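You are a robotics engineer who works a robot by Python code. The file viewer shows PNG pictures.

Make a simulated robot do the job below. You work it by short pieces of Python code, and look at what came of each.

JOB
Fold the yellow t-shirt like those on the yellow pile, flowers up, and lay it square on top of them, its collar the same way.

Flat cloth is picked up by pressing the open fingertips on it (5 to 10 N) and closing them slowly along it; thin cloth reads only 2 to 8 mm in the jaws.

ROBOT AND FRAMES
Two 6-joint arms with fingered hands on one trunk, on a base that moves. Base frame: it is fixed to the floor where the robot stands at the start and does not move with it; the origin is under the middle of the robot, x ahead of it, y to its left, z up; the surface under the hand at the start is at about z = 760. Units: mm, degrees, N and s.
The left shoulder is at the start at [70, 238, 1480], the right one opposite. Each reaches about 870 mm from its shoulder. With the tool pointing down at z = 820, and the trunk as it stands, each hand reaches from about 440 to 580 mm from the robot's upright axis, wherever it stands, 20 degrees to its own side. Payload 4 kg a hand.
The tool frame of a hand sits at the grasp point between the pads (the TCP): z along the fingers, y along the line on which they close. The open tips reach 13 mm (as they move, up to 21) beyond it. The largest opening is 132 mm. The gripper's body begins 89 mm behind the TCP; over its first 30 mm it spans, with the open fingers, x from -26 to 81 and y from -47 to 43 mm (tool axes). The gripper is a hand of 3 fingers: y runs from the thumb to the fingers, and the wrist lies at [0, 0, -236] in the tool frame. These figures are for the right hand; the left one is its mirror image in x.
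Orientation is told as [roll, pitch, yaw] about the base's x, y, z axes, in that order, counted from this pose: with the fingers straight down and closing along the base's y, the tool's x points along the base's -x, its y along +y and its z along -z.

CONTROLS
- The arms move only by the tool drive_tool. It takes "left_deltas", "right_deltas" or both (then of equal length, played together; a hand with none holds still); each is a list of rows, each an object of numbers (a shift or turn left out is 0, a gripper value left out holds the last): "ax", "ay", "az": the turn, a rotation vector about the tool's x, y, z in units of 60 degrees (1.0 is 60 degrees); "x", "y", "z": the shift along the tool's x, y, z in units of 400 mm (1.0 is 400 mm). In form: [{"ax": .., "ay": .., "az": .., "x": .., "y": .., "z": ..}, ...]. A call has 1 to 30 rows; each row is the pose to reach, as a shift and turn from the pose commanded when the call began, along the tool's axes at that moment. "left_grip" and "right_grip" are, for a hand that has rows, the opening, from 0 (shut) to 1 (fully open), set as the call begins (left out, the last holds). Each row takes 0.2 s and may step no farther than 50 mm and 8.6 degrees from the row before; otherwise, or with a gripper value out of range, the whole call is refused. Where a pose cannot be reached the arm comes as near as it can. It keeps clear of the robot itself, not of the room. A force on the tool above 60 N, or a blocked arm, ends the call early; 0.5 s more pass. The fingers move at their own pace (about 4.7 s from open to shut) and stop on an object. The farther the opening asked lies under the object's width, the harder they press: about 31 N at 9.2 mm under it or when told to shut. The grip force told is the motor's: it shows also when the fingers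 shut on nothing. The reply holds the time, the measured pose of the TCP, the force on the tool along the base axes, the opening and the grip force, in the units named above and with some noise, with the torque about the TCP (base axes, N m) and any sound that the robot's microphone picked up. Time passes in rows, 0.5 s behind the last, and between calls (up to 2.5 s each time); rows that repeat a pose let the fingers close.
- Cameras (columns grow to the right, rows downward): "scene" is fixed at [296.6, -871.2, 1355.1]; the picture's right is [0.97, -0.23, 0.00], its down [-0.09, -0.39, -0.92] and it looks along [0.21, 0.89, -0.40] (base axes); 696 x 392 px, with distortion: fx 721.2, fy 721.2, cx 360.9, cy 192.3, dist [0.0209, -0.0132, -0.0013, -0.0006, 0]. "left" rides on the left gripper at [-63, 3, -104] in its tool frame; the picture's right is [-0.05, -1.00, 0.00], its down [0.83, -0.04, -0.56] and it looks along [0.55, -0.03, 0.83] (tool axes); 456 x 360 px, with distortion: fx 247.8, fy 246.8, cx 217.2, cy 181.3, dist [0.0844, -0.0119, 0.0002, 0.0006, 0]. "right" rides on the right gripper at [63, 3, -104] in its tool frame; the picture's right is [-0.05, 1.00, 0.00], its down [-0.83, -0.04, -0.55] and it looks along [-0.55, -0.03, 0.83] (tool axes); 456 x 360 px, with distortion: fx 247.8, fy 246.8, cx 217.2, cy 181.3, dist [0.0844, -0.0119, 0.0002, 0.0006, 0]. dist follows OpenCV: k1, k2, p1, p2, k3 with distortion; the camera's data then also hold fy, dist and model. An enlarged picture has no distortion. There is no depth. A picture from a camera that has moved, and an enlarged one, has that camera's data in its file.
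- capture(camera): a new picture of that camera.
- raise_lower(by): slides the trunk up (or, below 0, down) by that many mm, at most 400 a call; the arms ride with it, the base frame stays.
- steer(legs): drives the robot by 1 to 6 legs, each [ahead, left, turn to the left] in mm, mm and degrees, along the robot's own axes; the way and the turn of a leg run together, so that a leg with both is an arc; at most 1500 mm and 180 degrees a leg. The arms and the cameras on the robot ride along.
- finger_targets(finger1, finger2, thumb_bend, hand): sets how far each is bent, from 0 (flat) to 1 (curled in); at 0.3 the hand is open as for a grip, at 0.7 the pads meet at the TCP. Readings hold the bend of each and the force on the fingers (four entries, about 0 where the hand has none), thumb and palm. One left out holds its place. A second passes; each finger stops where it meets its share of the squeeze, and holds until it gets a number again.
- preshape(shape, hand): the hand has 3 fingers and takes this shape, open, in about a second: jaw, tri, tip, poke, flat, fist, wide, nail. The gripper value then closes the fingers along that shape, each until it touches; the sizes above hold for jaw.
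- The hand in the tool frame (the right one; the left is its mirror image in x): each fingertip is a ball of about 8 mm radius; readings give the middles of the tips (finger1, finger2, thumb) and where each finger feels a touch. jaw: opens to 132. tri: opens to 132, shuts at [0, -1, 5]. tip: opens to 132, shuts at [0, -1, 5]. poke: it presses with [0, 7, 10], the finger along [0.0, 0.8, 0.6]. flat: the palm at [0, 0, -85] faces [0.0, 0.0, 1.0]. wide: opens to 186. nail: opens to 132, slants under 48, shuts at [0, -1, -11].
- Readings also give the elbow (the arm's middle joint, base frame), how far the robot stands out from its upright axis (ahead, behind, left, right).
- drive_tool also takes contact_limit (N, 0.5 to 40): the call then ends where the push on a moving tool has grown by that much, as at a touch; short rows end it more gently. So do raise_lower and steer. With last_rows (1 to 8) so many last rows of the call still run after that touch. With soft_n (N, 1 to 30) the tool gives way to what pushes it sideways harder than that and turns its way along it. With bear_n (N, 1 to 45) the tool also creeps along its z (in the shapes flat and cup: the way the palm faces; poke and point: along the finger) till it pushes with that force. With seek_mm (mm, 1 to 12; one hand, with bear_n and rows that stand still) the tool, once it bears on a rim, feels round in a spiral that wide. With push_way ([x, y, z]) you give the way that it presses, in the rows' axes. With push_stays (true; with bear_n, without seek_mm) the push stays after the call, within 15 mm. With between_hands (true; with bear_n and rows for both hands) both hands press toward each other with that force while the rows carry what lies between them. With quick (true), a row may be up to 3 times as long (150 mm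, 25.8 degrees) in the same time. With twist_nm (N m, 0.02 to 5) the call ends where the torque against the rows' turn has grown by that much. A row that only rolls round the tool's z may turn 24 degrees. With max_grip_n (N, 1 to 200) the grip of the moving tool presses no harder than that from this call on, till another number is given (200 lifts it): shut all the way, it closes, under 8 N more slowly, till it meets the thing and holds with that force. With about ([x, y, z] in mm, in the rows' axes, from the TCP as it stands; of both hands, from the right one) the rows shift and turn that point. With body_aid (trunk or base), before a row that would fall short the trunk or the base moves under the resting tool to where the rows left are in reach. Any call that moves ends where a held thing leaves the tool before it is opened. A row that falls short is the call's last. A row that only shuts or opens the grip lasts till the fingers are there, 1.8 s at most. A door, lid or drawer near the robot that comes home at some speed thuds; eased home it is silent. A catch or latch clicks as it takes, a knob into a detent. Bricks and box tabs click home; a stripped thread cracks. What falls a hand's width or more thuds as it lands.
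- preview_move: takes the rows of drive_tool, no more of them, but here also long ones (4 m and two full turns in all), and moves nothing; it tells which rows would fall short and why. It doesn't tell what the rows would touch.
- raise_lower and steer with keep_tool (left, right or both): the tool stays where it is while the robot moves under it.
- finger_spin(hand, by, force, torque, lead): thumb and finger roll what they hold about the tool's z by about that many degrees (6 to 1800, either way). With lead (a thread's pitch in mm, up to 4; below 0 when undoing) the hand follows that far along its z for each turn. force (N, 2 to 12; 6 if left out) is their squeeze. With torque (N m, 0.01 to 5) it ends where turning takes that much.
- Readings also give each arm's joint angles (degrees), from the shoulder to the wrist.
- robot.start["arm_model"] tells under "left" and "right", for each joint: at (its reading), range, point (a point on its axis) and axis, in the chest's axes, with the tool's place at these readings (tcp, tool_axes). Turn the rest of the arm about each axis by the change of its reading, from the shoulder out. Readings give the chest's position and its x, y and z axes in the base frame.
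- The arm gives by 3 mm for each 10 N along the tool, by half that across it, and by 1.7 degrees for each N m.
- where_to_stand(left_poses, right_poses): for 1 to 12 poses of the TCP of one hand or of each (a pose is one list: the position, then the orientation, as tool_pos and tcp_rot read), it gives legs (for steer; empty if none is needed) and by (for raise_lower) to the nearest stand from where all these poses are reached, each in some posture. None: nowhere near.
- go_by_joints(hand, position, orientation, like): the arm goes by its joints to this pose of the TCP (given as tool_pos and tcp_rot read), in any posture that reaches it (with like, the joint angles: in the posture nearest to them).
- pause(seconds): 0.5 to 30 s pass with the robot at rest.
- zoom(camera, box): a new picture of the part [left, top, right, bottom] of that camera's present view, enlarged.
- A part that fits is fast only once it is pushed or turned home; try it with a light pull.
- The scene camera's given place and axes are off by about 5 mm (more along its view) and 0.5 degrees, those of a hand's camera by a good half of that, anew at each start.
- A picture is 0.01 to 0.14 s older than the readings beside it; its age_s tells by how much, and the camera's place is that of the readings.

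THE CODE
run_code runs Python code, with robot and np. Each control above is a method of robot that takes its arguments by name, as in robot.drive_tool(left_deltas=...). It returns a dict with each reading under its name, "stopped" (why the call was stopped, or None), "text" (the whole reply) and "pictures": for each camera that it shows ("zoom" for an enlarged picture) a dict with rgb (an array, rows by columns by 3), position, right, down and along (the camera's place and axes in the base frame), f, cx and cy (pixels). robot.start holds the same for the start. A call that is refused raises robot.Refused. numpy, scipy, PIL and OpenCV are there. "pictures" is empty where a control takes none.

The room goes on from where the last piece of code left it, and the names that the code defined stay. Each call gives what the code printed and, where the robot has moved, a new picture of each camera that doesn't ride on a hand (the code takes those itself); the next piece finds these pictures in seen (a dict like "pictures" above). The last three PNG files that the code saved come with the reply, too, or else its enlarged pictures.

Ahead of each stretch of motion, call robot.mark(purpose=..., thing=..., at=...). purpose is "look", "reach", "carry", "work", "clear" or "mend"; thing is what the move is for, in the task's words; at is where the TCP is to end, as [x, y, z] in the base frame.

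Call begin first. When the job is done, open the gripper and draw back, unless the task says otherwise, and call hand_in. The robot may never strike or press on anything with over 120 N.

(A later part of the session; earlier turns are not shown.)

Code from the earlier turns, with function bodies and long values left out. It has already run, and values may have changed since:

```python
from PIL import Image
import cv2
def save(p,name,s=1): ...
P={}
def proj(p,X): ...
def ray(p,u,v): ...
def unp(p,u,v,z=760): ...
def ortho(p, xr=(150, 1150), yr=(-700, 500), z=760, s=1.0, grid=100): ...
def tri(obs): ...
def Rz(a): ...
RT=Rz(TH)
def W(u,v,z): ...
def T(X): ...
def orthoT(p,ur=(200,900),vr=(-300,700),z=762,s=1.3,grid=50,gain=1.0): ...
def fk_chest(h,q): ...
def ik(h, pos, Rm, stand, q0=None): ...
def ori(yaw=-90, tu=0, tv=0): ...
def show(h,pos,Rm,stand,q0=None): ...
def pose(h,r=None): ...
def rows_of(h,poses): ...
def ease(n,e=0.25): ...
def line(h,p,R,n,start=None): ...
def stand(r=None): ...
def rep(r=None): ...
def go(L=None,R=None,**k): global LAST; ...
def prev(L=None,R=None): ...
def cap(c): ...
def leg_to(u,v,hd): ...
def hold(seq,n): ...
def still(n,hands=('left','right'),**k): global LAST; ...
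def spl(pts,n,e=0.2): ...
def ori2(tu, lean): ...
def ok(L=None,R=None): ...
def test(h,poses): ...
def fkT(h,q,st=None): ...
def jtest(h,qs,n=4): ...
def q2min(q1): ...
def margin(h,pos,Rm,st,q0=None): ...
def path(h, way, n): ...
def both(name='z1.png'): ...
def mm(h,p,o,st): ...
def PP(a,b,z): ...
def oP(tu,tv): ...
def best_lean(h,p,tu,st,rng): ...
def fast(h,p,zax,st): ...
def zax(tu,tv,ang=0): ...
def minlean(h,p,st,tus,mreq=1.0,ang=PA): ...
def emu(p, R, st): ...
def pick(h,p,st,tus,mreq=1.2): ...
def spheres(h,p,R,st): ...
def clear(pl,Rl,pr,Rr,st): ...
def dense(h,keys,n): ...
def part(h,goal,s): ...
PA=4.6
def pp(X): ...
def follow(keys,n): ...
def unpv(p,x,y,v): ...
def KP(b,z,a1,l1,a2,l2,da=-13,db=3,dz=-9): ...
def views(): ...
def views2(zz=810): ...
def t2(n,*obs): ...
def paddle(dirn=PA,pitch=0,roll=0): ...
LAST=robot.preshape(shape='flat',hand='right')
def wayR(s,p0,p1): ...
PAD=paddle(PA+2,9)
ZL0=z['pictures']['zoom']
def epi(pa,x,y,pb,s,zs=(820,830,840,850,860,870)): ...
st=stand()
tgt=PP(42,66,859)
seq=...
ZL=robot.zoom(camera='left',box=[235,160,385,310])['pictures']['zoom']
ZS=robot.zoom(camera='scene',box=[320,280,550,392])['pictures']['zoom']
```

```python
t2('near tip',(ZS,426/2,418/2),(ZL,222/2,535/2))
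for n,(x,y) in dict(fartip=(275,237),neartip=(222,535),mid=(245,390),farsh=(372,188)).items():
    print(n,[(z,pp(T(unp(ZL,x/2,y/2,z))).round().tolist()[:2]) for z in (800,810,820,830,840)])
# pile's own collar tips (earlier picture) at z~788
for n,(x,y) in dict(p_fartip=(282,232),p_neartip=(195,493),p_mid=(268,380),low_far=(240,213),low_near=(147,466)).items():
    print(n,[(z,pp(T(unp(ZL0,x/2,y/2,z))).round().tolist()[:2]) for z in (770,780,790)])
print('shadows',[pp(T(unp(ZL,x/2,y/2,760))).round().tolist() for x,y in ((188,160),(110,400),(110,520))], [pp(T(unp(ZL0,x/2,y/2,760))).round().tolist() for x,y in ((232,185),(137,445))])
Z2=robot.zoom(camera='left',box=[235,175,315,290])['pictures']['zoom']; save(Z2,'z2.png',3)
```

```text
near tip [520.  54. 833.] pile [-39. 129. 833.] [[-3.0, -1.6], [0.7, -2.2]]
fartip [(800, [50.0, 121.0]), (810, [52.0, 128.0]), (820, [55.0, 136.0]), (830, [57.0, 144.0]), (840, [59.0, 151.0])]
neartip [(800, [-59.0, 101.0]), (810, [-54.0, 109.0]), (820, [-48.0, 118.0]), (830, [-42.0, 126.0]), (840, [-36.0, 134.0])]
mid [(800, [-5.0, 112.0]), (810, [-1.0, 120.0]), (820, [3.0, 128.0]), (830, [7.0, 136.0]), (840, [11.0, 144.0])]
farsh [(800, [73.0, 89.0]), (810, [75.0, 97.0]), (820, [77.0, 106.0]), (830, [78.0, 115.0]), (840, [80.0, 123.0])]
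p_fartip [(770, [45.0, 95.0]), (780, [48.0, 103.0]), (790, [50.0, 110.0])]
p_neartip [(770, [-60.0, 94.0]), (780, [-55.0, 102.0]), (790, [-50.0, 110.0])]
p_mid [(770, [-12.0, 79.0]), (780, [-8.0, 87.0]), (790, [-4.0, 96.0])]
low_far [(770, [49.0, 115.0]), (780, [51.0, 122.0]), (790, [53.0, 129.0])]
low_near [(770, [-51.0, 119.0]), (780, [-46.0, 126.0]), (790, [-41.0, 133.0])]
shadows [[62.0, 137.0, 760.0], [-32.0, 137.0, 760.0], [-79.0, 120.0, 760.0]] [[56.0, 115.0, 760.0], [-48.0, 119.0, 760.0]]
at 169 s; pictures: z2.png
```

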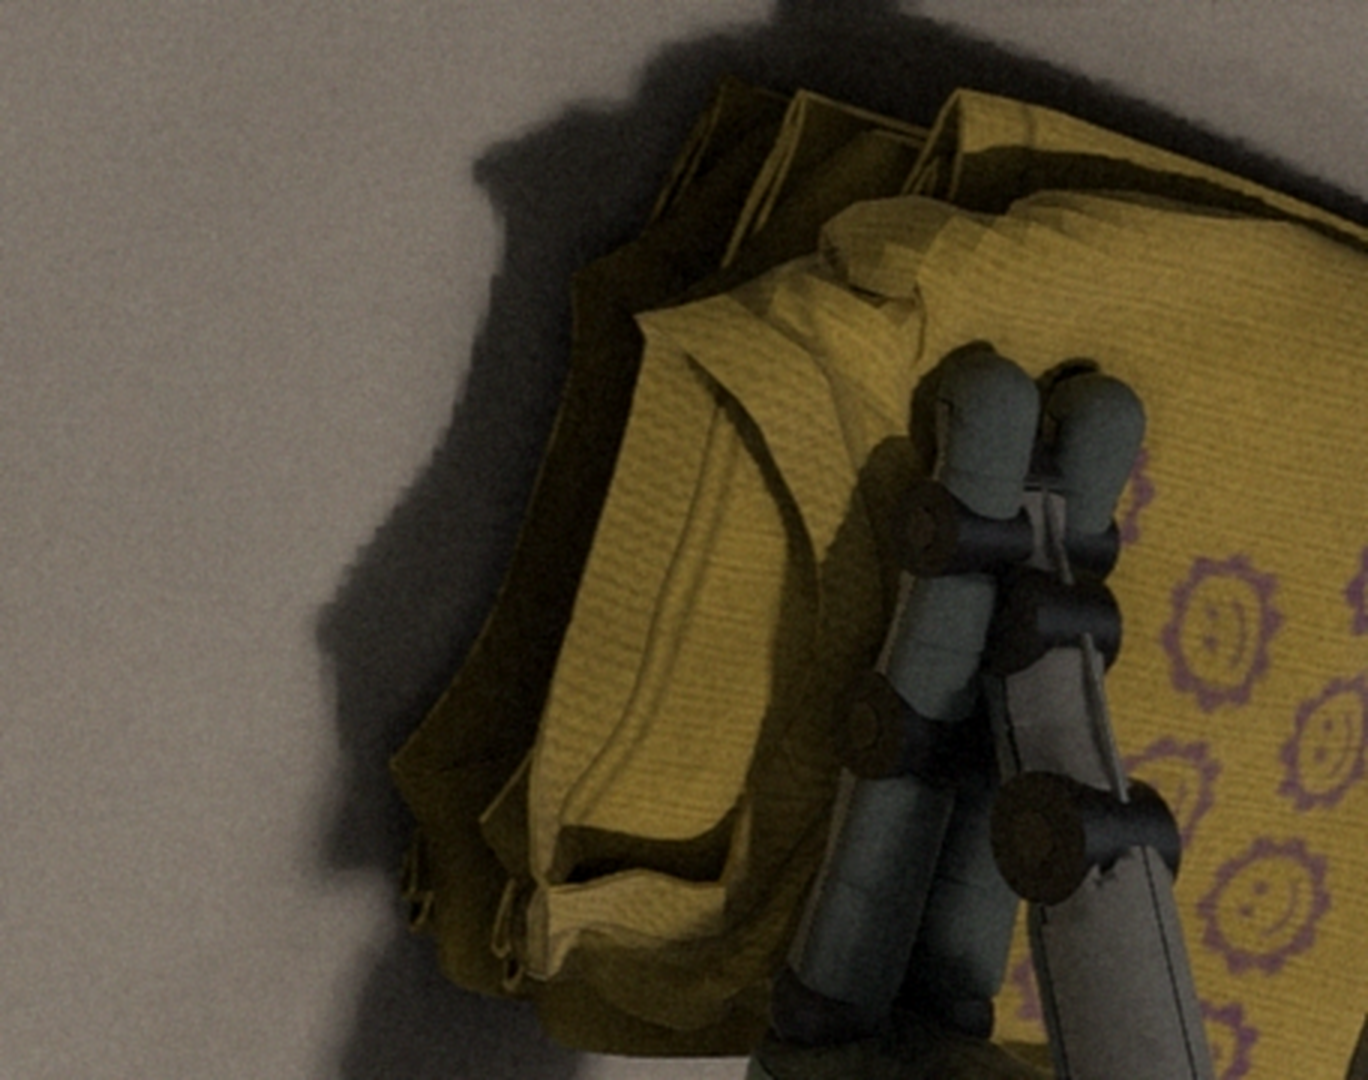

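```python
tgt=PP(37,49,843)
robot.mark(purpose='work',thing='yellow t-shirt',at=W(*tgt).tolist())
seq=path('right',[(PP(40,60,855),PAD),(PP(37.5,51,853.5),PAD),(PP(37,49,850),PAD),(tgt,PAD)],10)
if ok(R=seq):
    go(R=seq,contact_limit=8)
both()
ZL=robot.zoom(camera='left',box=[235,160,385,310])['pictures']['zoom']; save(ZL,'z2.png',2)
ZS=robot.zoom(camera='scene',box=[320,280,550,392])['pictures']['zoom']; save(ZS,'z3.png',2)
```

```text
preview ok
t 171.6 stopped None stand [ -51.2  303.7  -14.2 1209.5]
  l [ 654.2  257.6 1010.2] z-axis [ 0.43 -0.19 -0.88] y-axis [-0.31  0.89 -0.34] F [-0.2 -0.1 -0.3] w 131.6 g 0.1 q [50, -13, 0, 81, -8, -104, 131]
  r [601.6 -20.  844.7] z-axis [ 0.98  0.1  -0.16] y-axis [-0.16 -0.02 -0.99] F [0.5 0.3 4. ] w 0.0 g 0.0 q [14, -1, 0, 78, 62, -22, 116]
at 172 s; pictures: scene, z1.png, z2.png, z3.png
```

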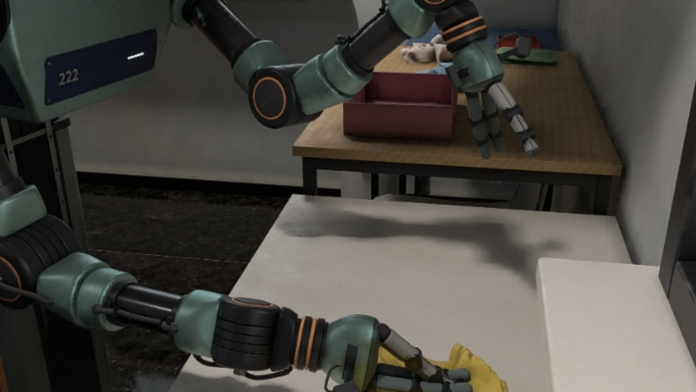

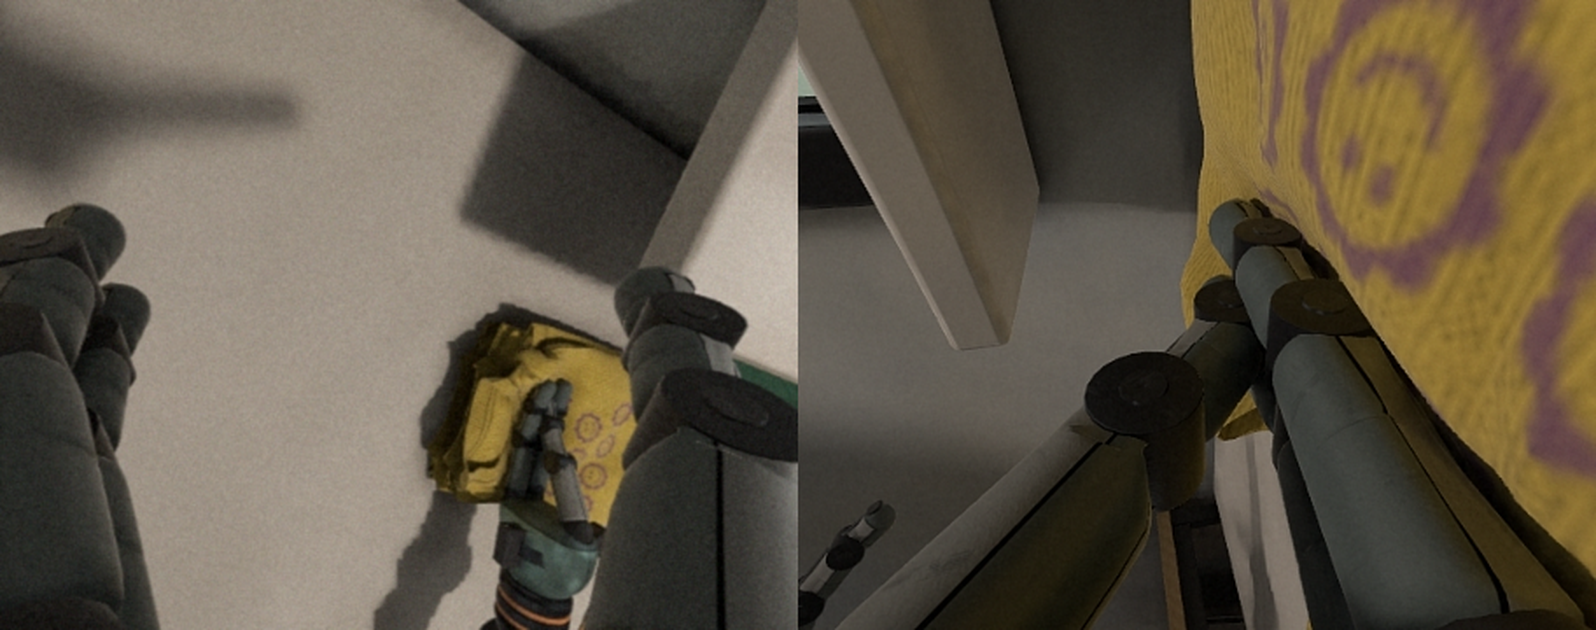

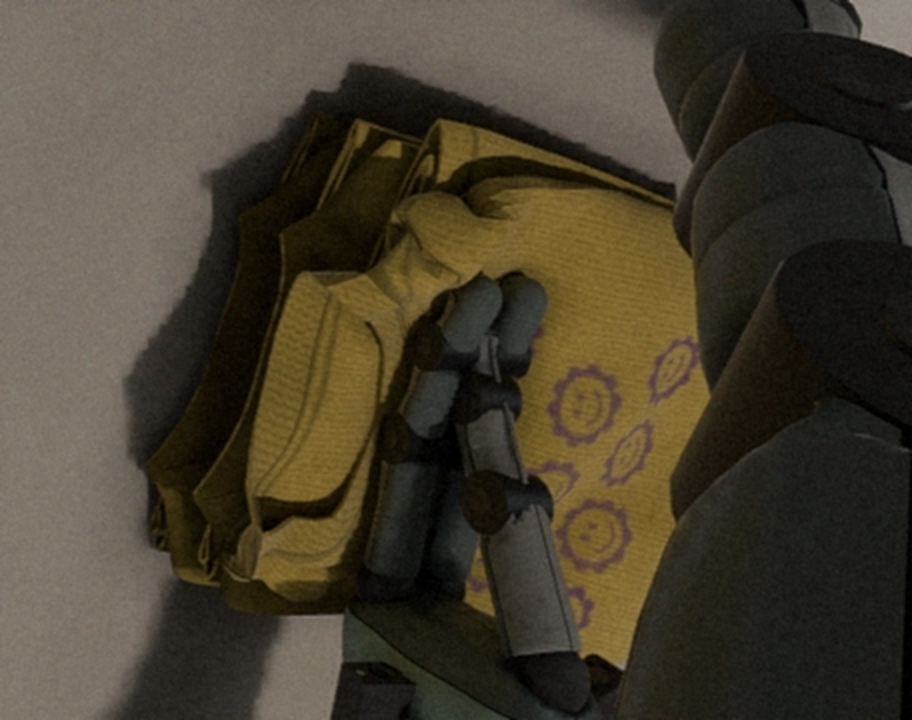

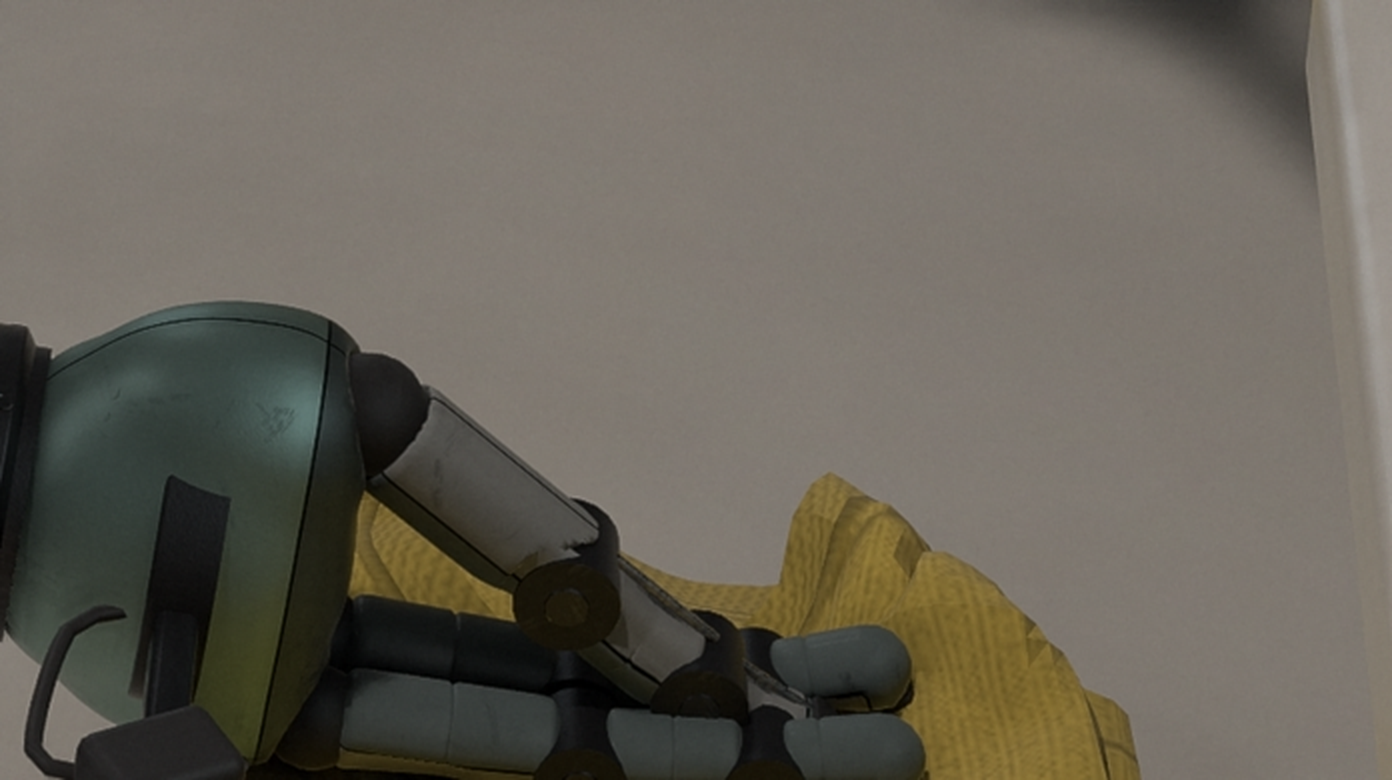

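```python
tgt=PP(0,40,975)
Rl=paddle(PA+2,24)
robot.mark(purpose='clear',thing='yellow t-shirt',at=W(*tgt).tolist())
seq=path('right',[(PP(37,49,880),PAD),(PP(28,47,925),paddle(PA+2,14)),(tgt,Rl)],10)
if ok(R=seq):
    go(R=seq)
both()
ZL=robot.zoom(camera='left',box=[235,160,385,310])['pictures']['zoom']; save(ZL,'z2.png',2)
ZS=robot.zoom(camera='scene',box=[320,280,550,392])['pictures']['zoom']; save(ZS,'z3.png',2)
```

```text
preview ok
t 174.5 stopped None stand [ -51.2  303.7  -14.2 1209.5]
  l [ 654.5  257.2 1010.2] z-axis [ 0.43 -0.19 -0.88] y-axis [-0.31  0.89 -0.34] F [-0.2  0.1 -0.2] w 131.6 g 0.1 q [50, -13, 0, 81, -8, -104, 131]
  r [566.  -32.9 973.5] z-axis [ 0.91  0.11 -0.41] y-axis [-0.4  -0.05 -0.91] F [ 0.2 -0.   0.1] w 126.1 g 0.2 q [18, 3, 0, 106, 24, -62, 162]
at 175 s; pictures: scene, z1.png, z2.png, z3.png
```

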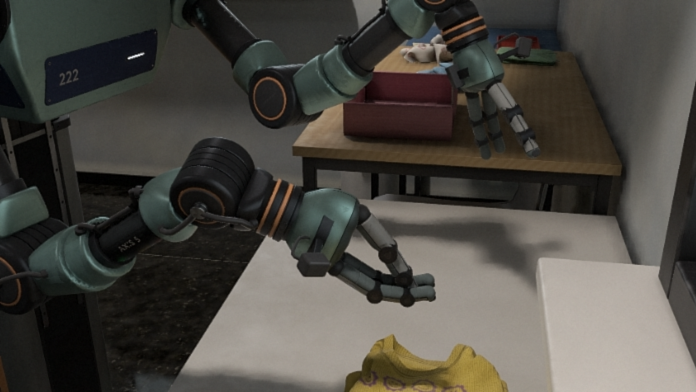

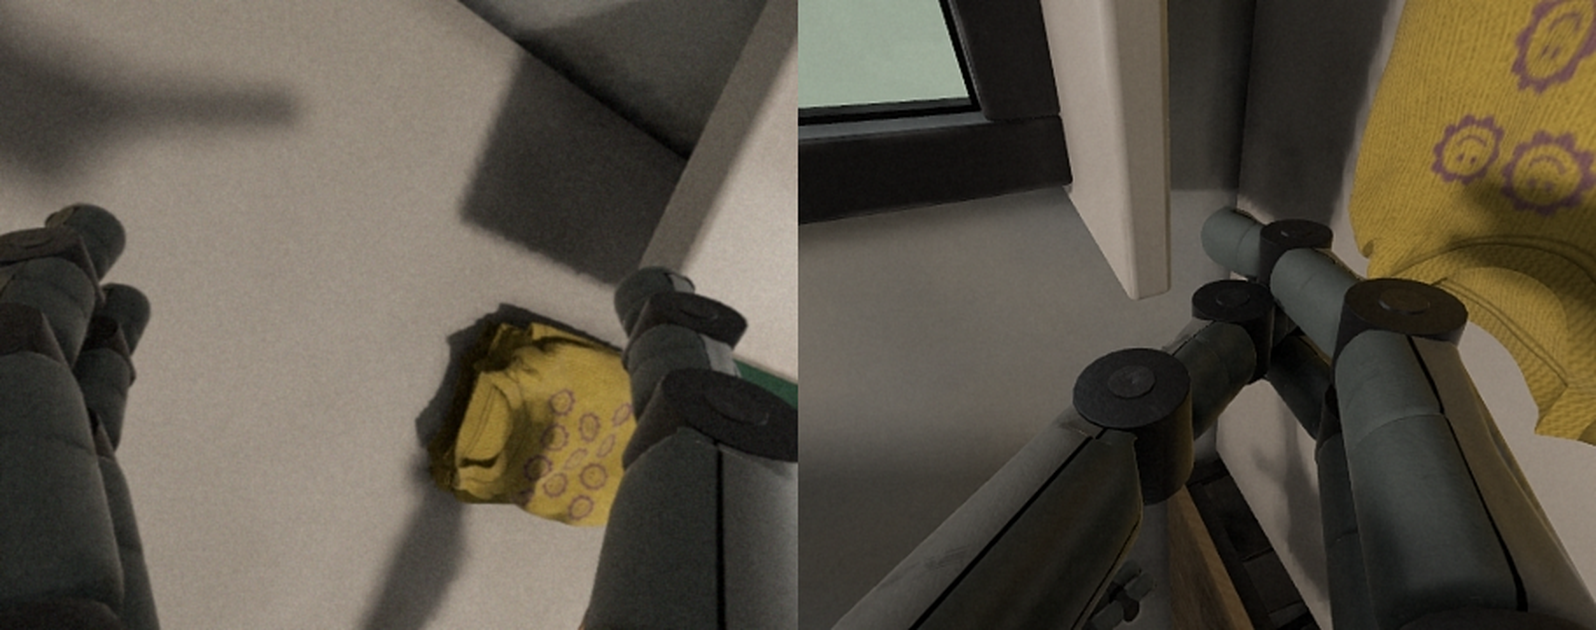

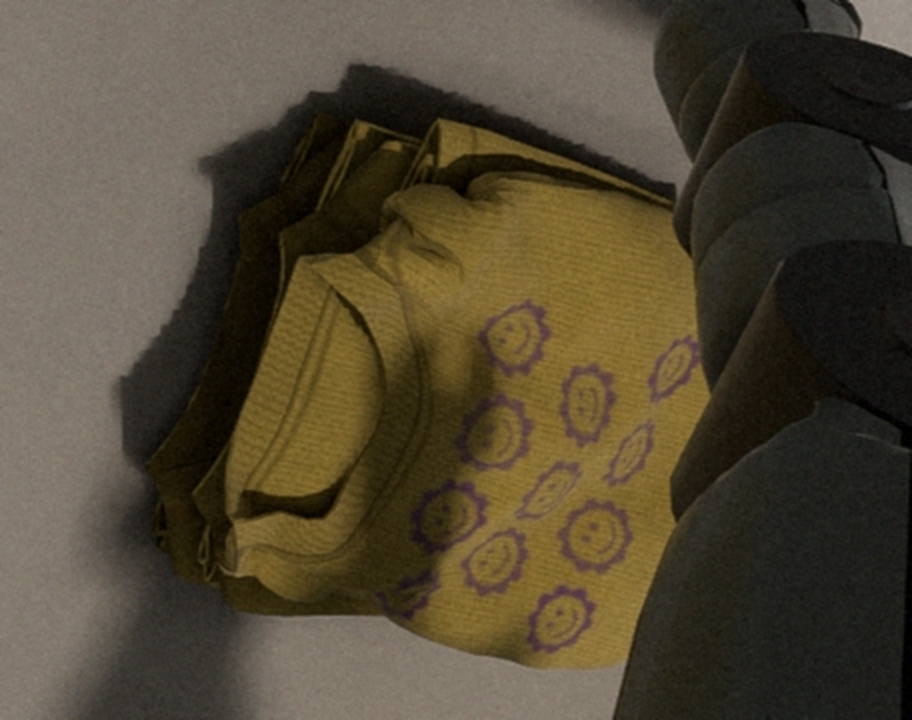

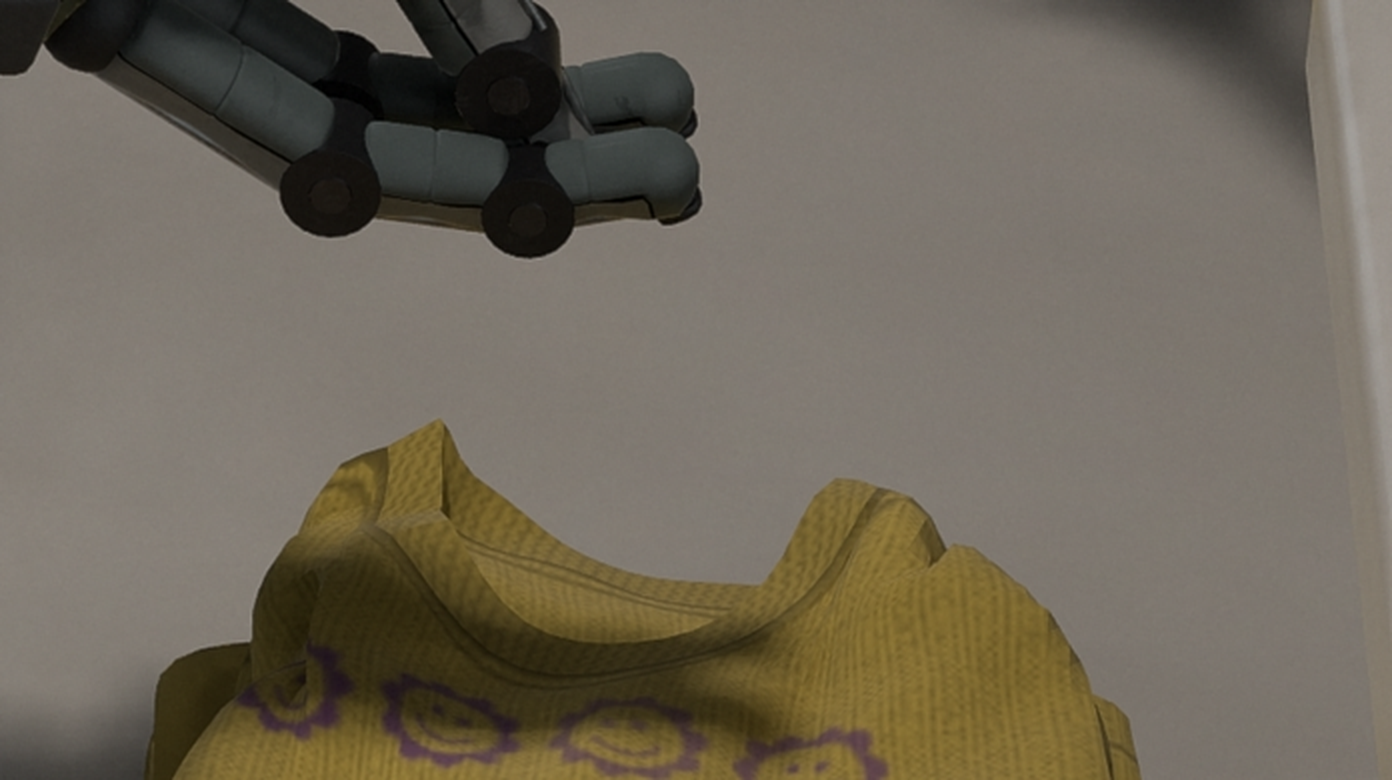

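```python
PR=P['right']; PL=P['left']
def rp(x,y): return (PR,(x-798)/1.75,y/1.75)
t2('near tip',(ZS,441/2,421/2),(ZL,228/2,528/2))
t2('far tip',(ZS,835/2,480/2),(ZL,301/2,257/2))
t2('fl2',(ZS,450/2,720/2),(ZL,449/2,516/2))
t2('fl3',(ZS,628/2,738/2),(ZL,494/2,433/2),rp(1548,172))
t2('fl4',(ZS,810/2,772/2),(ZL,514/2,338/2),rp(1467,150))
t2('fl 2nd row',(ZL,587/2,403/2),rp(1557,42))
t2('neck front',(ZS,600/2,641/2),(ZL,372/2,440/2))
t2('far sh',(ZS,957/2,545/2),(ZL,395/2,197/2))
print(LAST['right joints allow a turn about the tool\'s z of'] if 'right joints allow a turn about the tool\'s z of' in LAST else LAST['text'])
st=stand()
for p,R in [((470,-70,1000),ori(0,25,0)),((470,-90,1010),ori(0,20,-10)),((450,-80,1020),ori(0,15,-10)),((480,-110,1020),ori(0,10,0)),((440,-70,1000),ori(-15,20,-10))]:
    q,e,_=ik('right',p,R,st,q0=[18,3,0,106,24,-62,80]); print(p,q.round(),round(e,1),round(fast('right',p,R[:,2],st)[0],1), test('right',line('right',p,R,14)))
```

```text
near tip [523.  53. 834.] pile [-36. 128. 834.] [[-3.5, -1.8], [0.7, -2.5]]
far tip [607.  58. 824.] pile [ 48. 127. 824.] [[5.3, 1.2], [-1.2, 3.3]]
fl2 [537. -39. 831.] pile [-28.  36. 831.] [[0.4, 0.1], [-0.0, 0.3]]
fl3 [569. -42. 831.] pile [  3.  30. 831.] [[-3.2, 4.7], [-0.8, 1.4], [-5.9, 0.7]]
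fl4 [603. -38. 826.] pile [ 37.  31. 826.] [[-2.6, 3.6], [-0.3, 0.5], [-3.1, 0.9]]
fl 2nd row [587. -79. 829.] pile [ 18.  -9. 829.] [[-2.3, 1.2], [-2.5, -1.9]]
neck front [559.   1. 823.] pile [ -4.  73. 823.] [[-7.6, -3.0], [1.5, -4.4]]
far sh [633.  36. 827.] pile [ 73. 102. 827.] [[9.2, 1.4], [-2.3, 5.3]]
[10.0, -330.0]
(470, -70, 1000) [-28. -23.   0. 115.  60.  -8. 172.] 367.3 -2.0 right hand would fall short: row 3, 4, 5, 6, 7, 8, 9, 10, 11, 12, 13, 14 (row 3: joint 6 at its end (1 is at the shoulder); short 
(470, -90, 1010) [-32. -23.   0. 120.  50.  -7. 172.] 379.8 -3.5 right hand would fall short: row 3, 4, 5, 6, 7, 8, 9, 10, 11, 12, 13, 14 (row 3: joint 6 at its end (1 is at the shoulder); short 
(450, -80, 1020) [-41. -23.   0. 129.  47. -12. 172.] 395.9 -6.9 right hand would fall short: row 3, 4, 5, 6, 7, 8, 9, 10, 11, 12, 13, 14 (row 3: joint 6 at its end (1 is at the shoulder); short 
(480, -110, 1020) [  30.  -23.    0.  128.  -62. -115.  172.] 329.1 -6.2 right hand would fall short: row 3, 4, 5, 6, 7, 8, 9, 10, 11, 12, 13, 14 (row 3: joint 6 at its end (1 is at the shoulder); short 
(440, -70, 1000) [  32.   -7.    0.  111.  -15. -115.  -98.] 39.9 -4.9 right hand would fall short: row 3, 4, 5, 6, 7, 8, 9, 10, 11, 12, 13, 14 (row 3: joint 6 at its end (1 is at the shoulder); short
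at 175 s; pictures: scene
```

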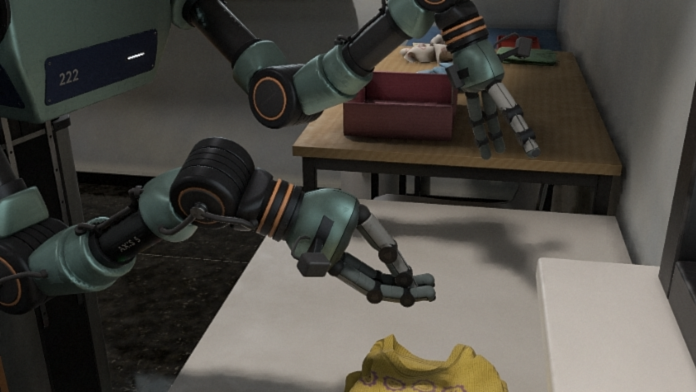

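```python
def campose(h,p,R):
    s=1 if h=='right' else -1
    c=np.asarray(p)+R@np.array([63*s,3,-104])
    rt=np.array([-0.05,1.0*s,0]); dn=np.array([-0.83*s,-0.04,-0.55]); al=np.array([-0.55*s,-0.03,0.83])
    return dict(position=RT@c,right=RT@R@rt,down=RT@R@dn,along=RT@R@al,f=247.8,cx=217.2,cy=181.3)
for p,R in [((480,-90,1010),paddle(-10,50,-90)),((490,-110,1010),paddle(-15,50,-80)),((490,-140,1010),paddle(0,50,-70)),((480,-150,1020),paddle(0,45,-70)),((480,-160,1010),paddle(10,50,-60)),((470,-130,1010),paddle(0,55,-80))]:
    q,e,_=ik('right',p,R,st,q0=[18,3,0,106,24,-62,80]); c=campose('right',p,R)
    print(p,q.round(),round(e,1), test('right',line('right',p,R,16)),[proj(c,W(*PP(a,b,820))).round().tolist() for a,b in ((-95,-115),(95,-115),(95,125),(-95,125))])
```

```text
(480, -90, 1010) [  30.    6.    0.  115.    9. -105.   90.] 0.0 ok [[304.0, 175.0], [257.0, 40.0], [84.0, 92.0], [119.0, 230.0]]
(490, -110, 1010) [  32.    7.    0.  112.    6. -103.  103.] 0.0 ok [[305.0, 168.0], [227.0, 47.0], [79.0, 139.0], [138.0, 263.0]]
(490, -140, 1010) [ 33.  22.   0. 106.  31. -98. 106.] 0.0 ok [[302.0, 179.0], [240.0, 46.0], [93.0, 128.0], [133.0, 249.0]]
(480, -150, 1020) [ 29.  28.   0. 110.  37. -91. 110.] 0.0 ok [[295.0, 188.0], [238.0, 65.0], [100.0, 139.0], [132.0, 255.0]]
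(480, -160, 1010) [ 33.  30.   0. 102.  46. -94. 108.] 0.0 ok [[300.0, 171.0], [243.0, 34.0], [105.0, 117.0], [140.0, 233.0]]
(470, -130, 1010) [  34.   20.    0.  108.   30. -106.   97.] 0.0 ok [[287.0, 159.0], [245.0, 14.0], [75.0, 74.0], [108.0, 208.0]]
at 175 s; pictures: scene
```

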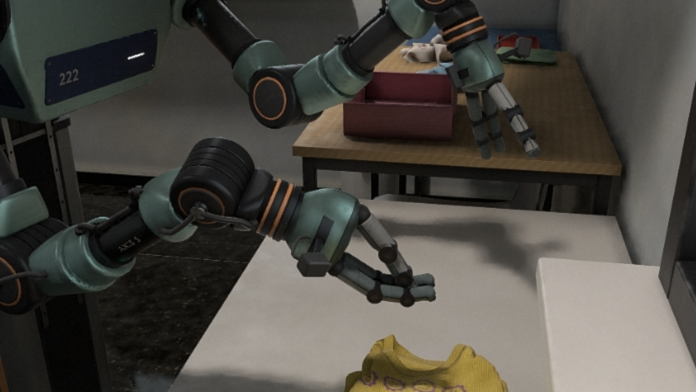

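```python
tgt=np.array([470,-110,1012.]); Rf=paddle(-5,56,-85)
robot.mark(purpose='clear',thing='yellow t-shirt',at=W(*tgt).tolist())
seq=line('right',tgt,Rf,16)
if ok(R=seq):
    go(R=seq,right_grip=1.0)
print(LAST['right_shape'],LAST['right_fingertips'])
views2(825)
```

```text
preview ok
t 178.3 stopped None stand [ -51.2  303.7  -14.2 1209.5]
  l [ 654.4  257.1 1010.1] z-axis [ 0.43 -0.19 -0.88] y-axis [-0.31  0.89 -0.34] F [-0.2  0.1 -0.2] w 131.6 g 0.1 q [50, -13, 0, 81, -8, -104, 131]
  r [ 470.5 -109.9 1012.9] z-axis [ 0.55 -0.05 -0.83] y-axis [-0.16 -0.99 -0.04] F [-0.2  0.   0.2] w 126.1 g 0.0 q [34, 13, 0, 112, 20, -111, 94]
flat [[11.3, 17.2, 10.1], [-11.6, 15.3, 10.4], [0.4, 29.1, -2.7]]
at 178 s; pictures: scene, z1.png, z2.png, z3.png
```

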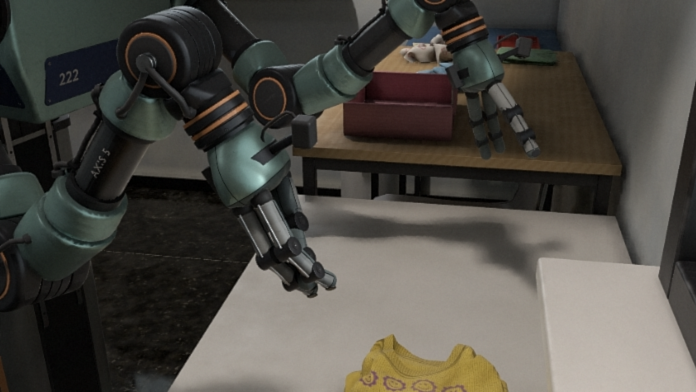

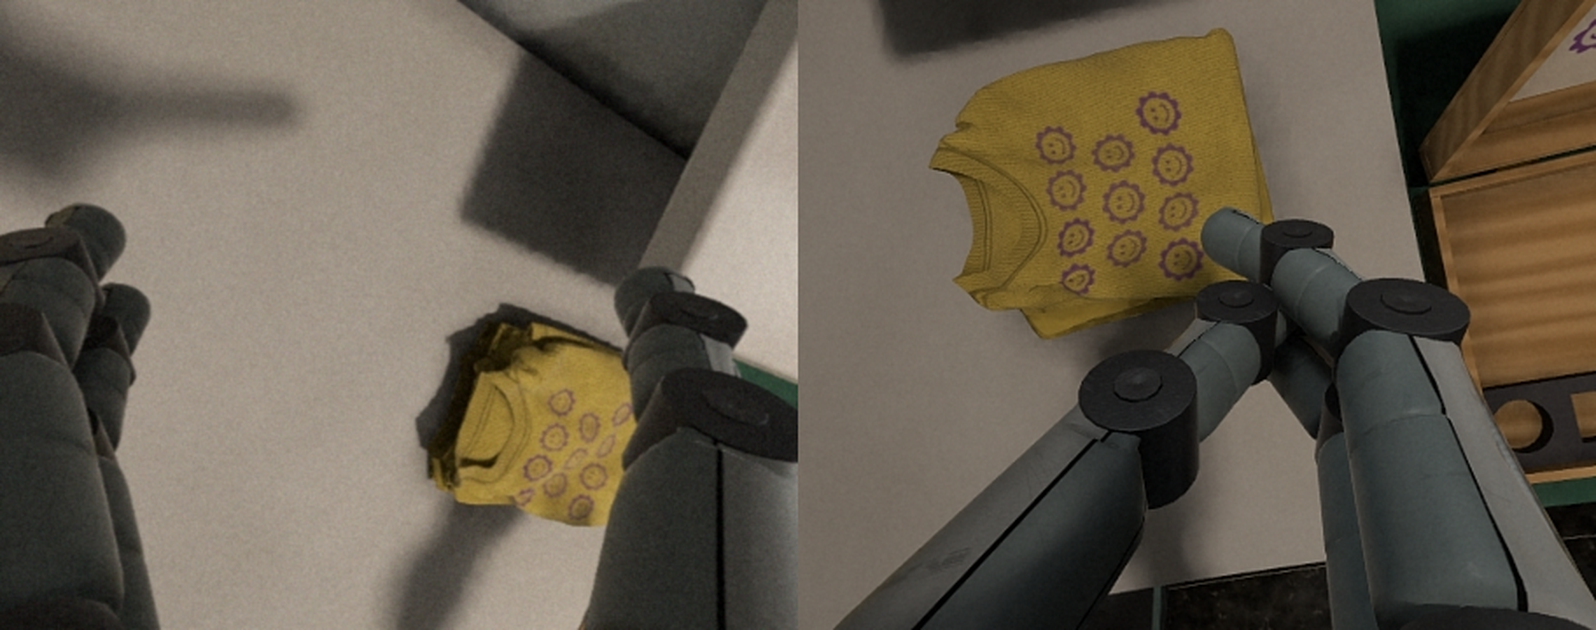

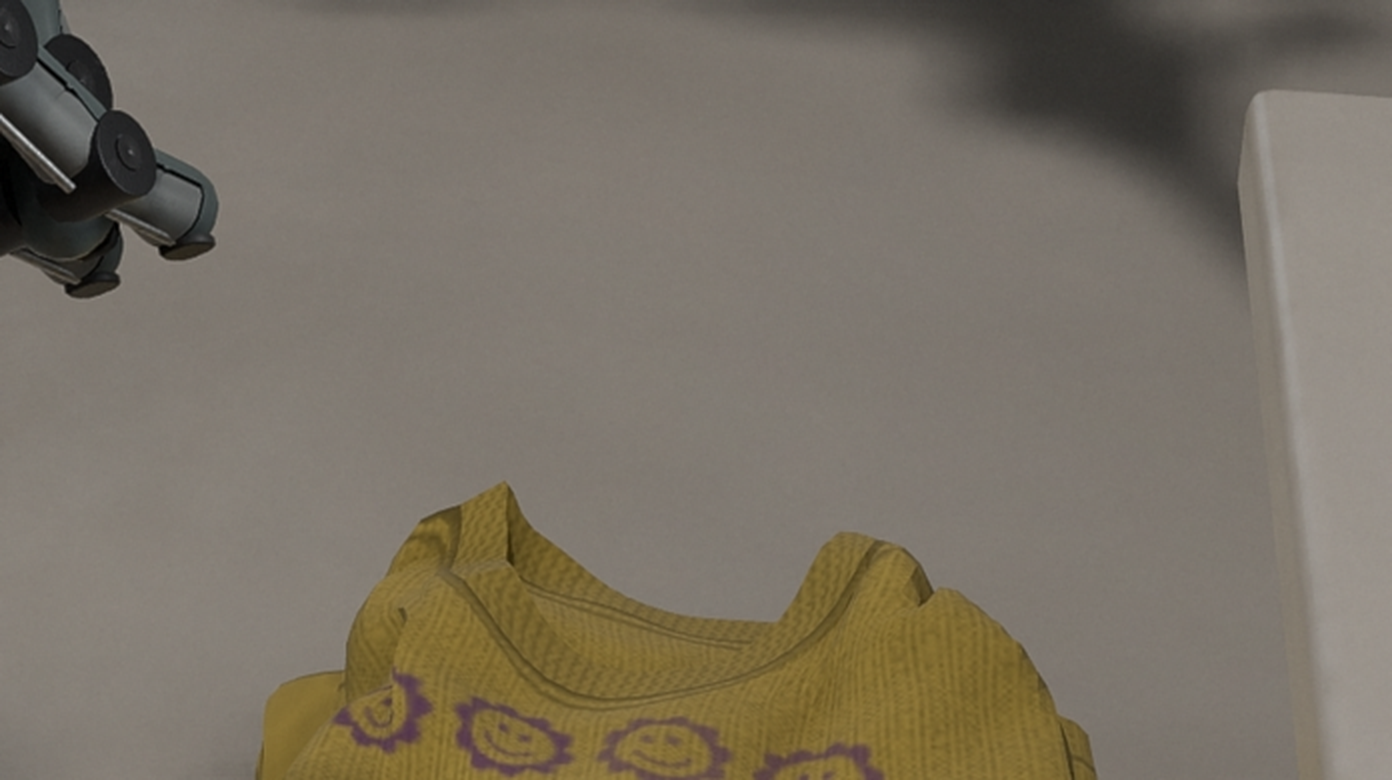

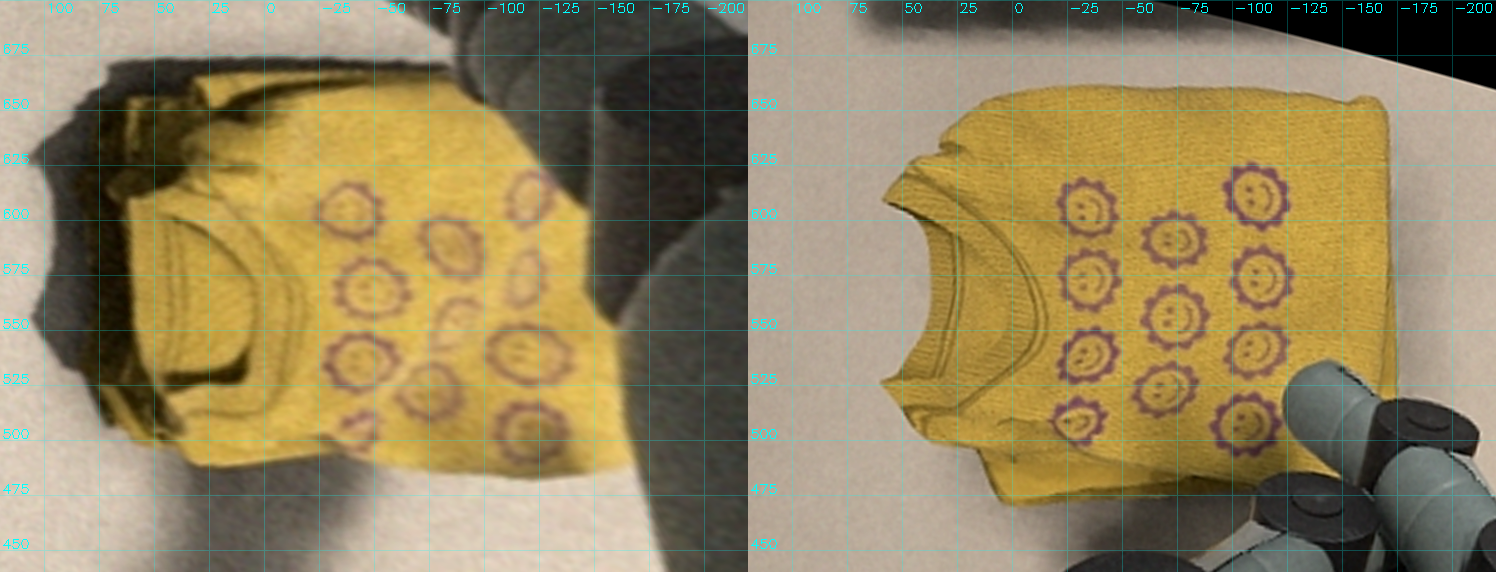

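```python
robot.mark(purpose='clear',thing='yellow t-shirt',at=LAST['right_tool_pos'])
LAST=robot.preshape(shape='jaw',hand='right'); rep(); print(LAST['right_shape'],LAST['right_fingertips'])
ZR=robot.zoom(camera='right',box=[60,0,300,200])['pictures']['zoom']; save(ZR,'z2.png',2)
both()
s=3
im=orthoT(ZR,ur=(440,700),vr=(-220,100),z=820,s=s,gain=1.4,grid=0)
def px(p): return (int(round((100-p[1])*s)),int(round((700-p[0])*s)))
out=[(-89,-109),(89,-109),(89,95),(50,114),(0,98),(-50,114),(-89,95)]
cv2.polylines(im,[np.array([px(PP(a,b,0)) for a,b in out])],True,(0,255,255),1)
Image.fromarray(im).save('z3.png')
```

```text
t 179.2 stopped None stand [ -51.2  303.7  -14.2 1209.5]
  l [ 654.3  257.1 1010.2] z-axis [ 0.43 -0.19 -0.88] y-axis [-0.31  0.89 -0.34] F [-0.4  0.2 -0.3] w 131.6 g 0.0 q [50, -13, 0, 81, -8, -104, 131]
  r [ 470.4 -109.8 1012.8] z-axis [ 0.55 -0.05 -0.83] y-axis [-0.16 -0.99 -0.05] F [-0.2 -0.1  0.3] w 126.8 g 0.0 q [34, 13, 0, 112, 20, -111, 94]
jaw [[11.8, 75.2, 3.3], [-11.3, 74.8, 1.8], [-0.5, -68.7, 7.6]]
at 179 s; pictures: scene, z2.png, z1.png, z3.png
```

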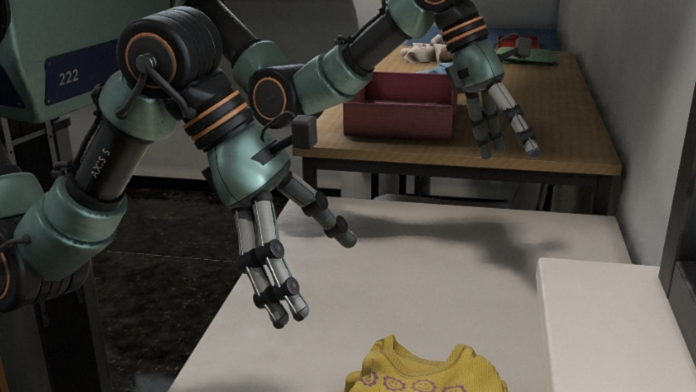

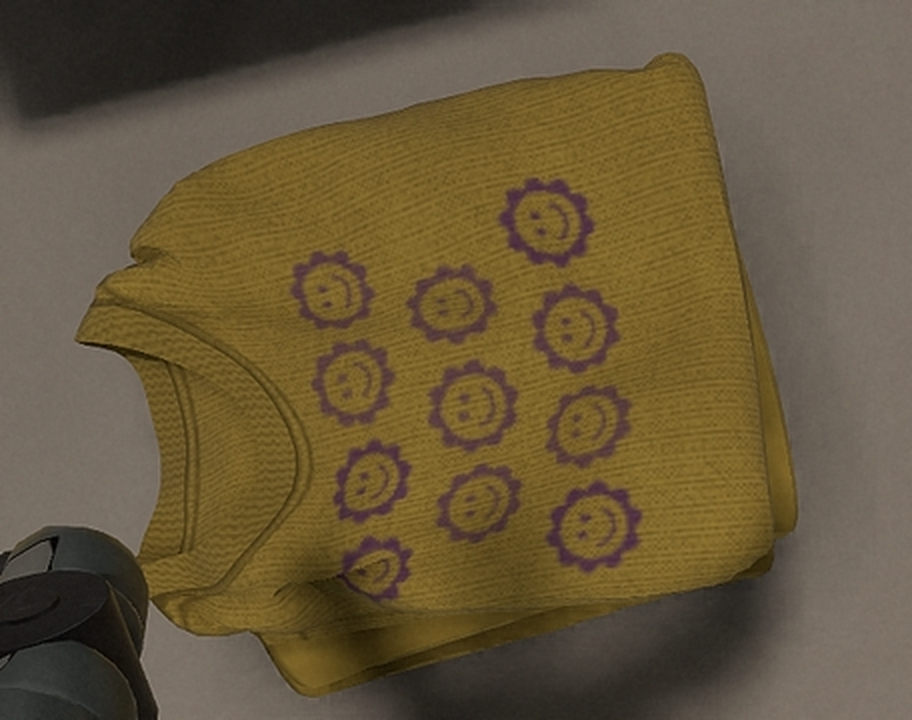

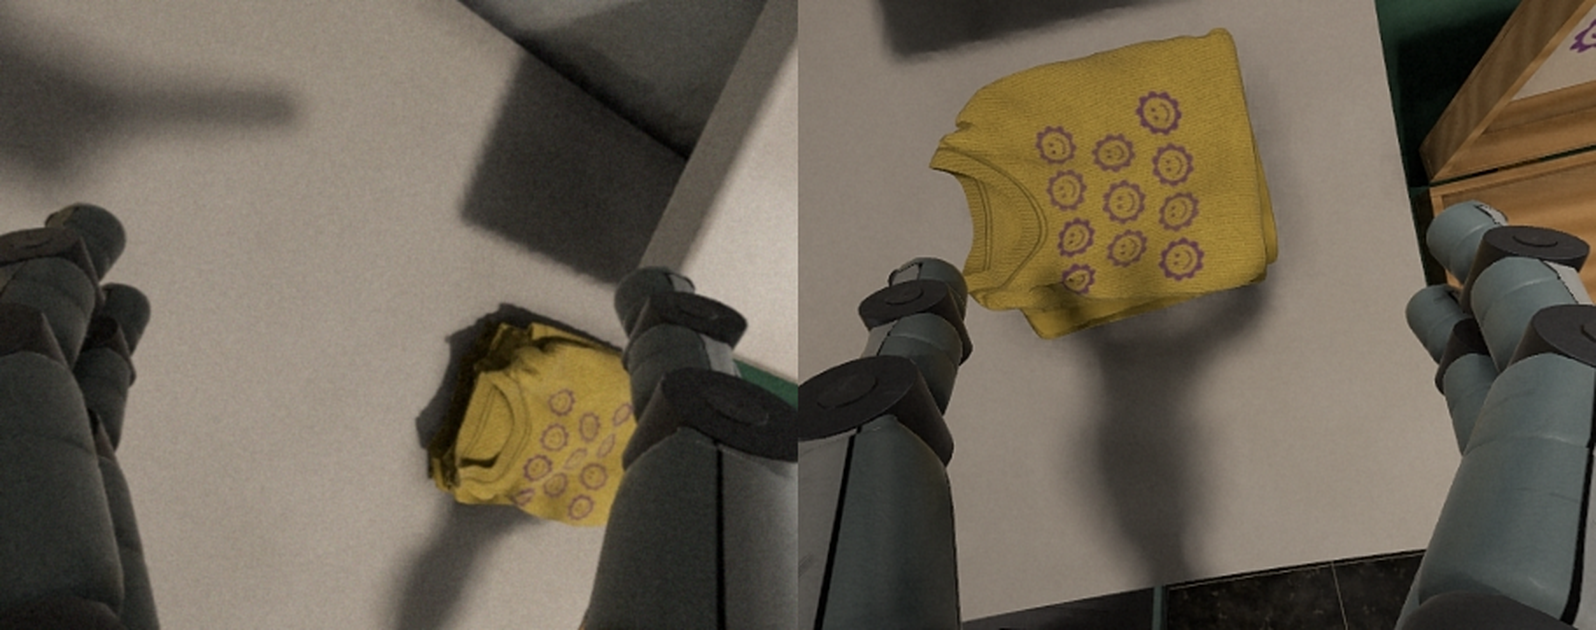

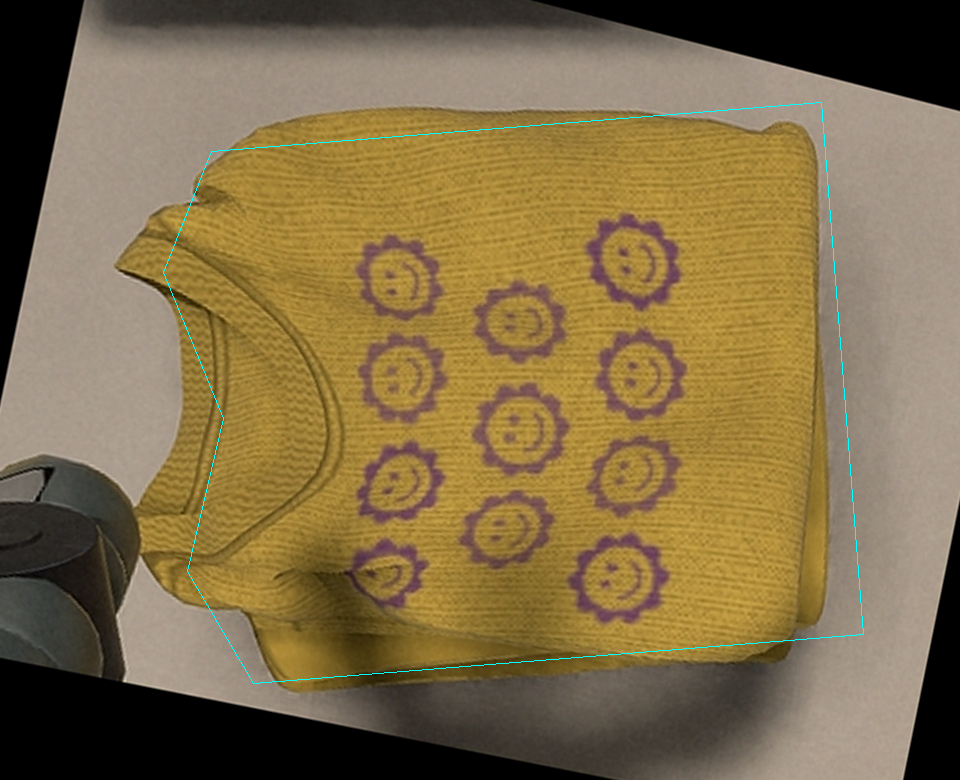

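```python
ZL=robot.zoom(camera='left',box=[262,165,382,260])['pictures']['zoom']; save(ZL,'z1.png',3)
ZS=robot.zoom(camera='scene',box=[420,330,530,392])['pictures']['zoom']; save(ZS,'z3.png',2)
ZR2=robot.zoom(camera='right',box=[100,120,290,200])['pictures']['zoom']; save(ZR2,'z2.png',3)
# silhouette of the top, from the right camera, in the pile's frame
pts=[(668,54),(700,75),(735,230),(760,420),(770,545),(750,572),(640,596),(500,605),(380,612),(300,632),(205,635),(160,612),(78,340),(95,285),(132,245),(180,183),(260,138),(400,105),(560,73)]
Q=np.array([pp(T(unp(ZR,x/2,y/2,818)))[:2] for x,y in pts]); print(Q.round().tolist())
print(cv2.minAreaRect(Q.astype(np.float32)))
for n,(x,y) in dict(pile_near_sh=(305,692),pile_fold_near=(793,528),pile_near_mid=(500,640)).items(): print(n,[pp(T(unp(ZR,x/2,y/2,z))).round().tolist() for z in (770,785)])
```

```text
[[84.0, -98.0], [73.0, -107.0], [19.0, -103.0], [-45.0, -93.0], [-87.0, -85.0], [-94.0, -76.0], [-91.0, -38.0], [-80.0, 10.0], [-71.0, 51.0], [-70.0, 81.0], [-61.0, 114.0], [-48.0, 128.0], [54.0, 130.0], [71.0, 118.0], [80.0, 101.0], [96.0, 78.0], [102.0, 46.0], [97.0, -5.0], [89.0, -61.0]]
((9.432762145996094, 17.36547088623047), (235.49459838867188, 182.1034698486328), 81.30496978759766)
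pile_near_sh [[-88.0, 103.0, 770.0], [-88.0, 98.0, 785.0]]
pile_fold_near [[-80.0, -102.0, 770.0], [-81.0, -100.0, 785.0]]
pile_near_mid [[-90.0, 21.0, 770.0], [-90.0, 18.0, 785.0]]
at 179 s; pictures: z1.png, z3.png, z2.png
```

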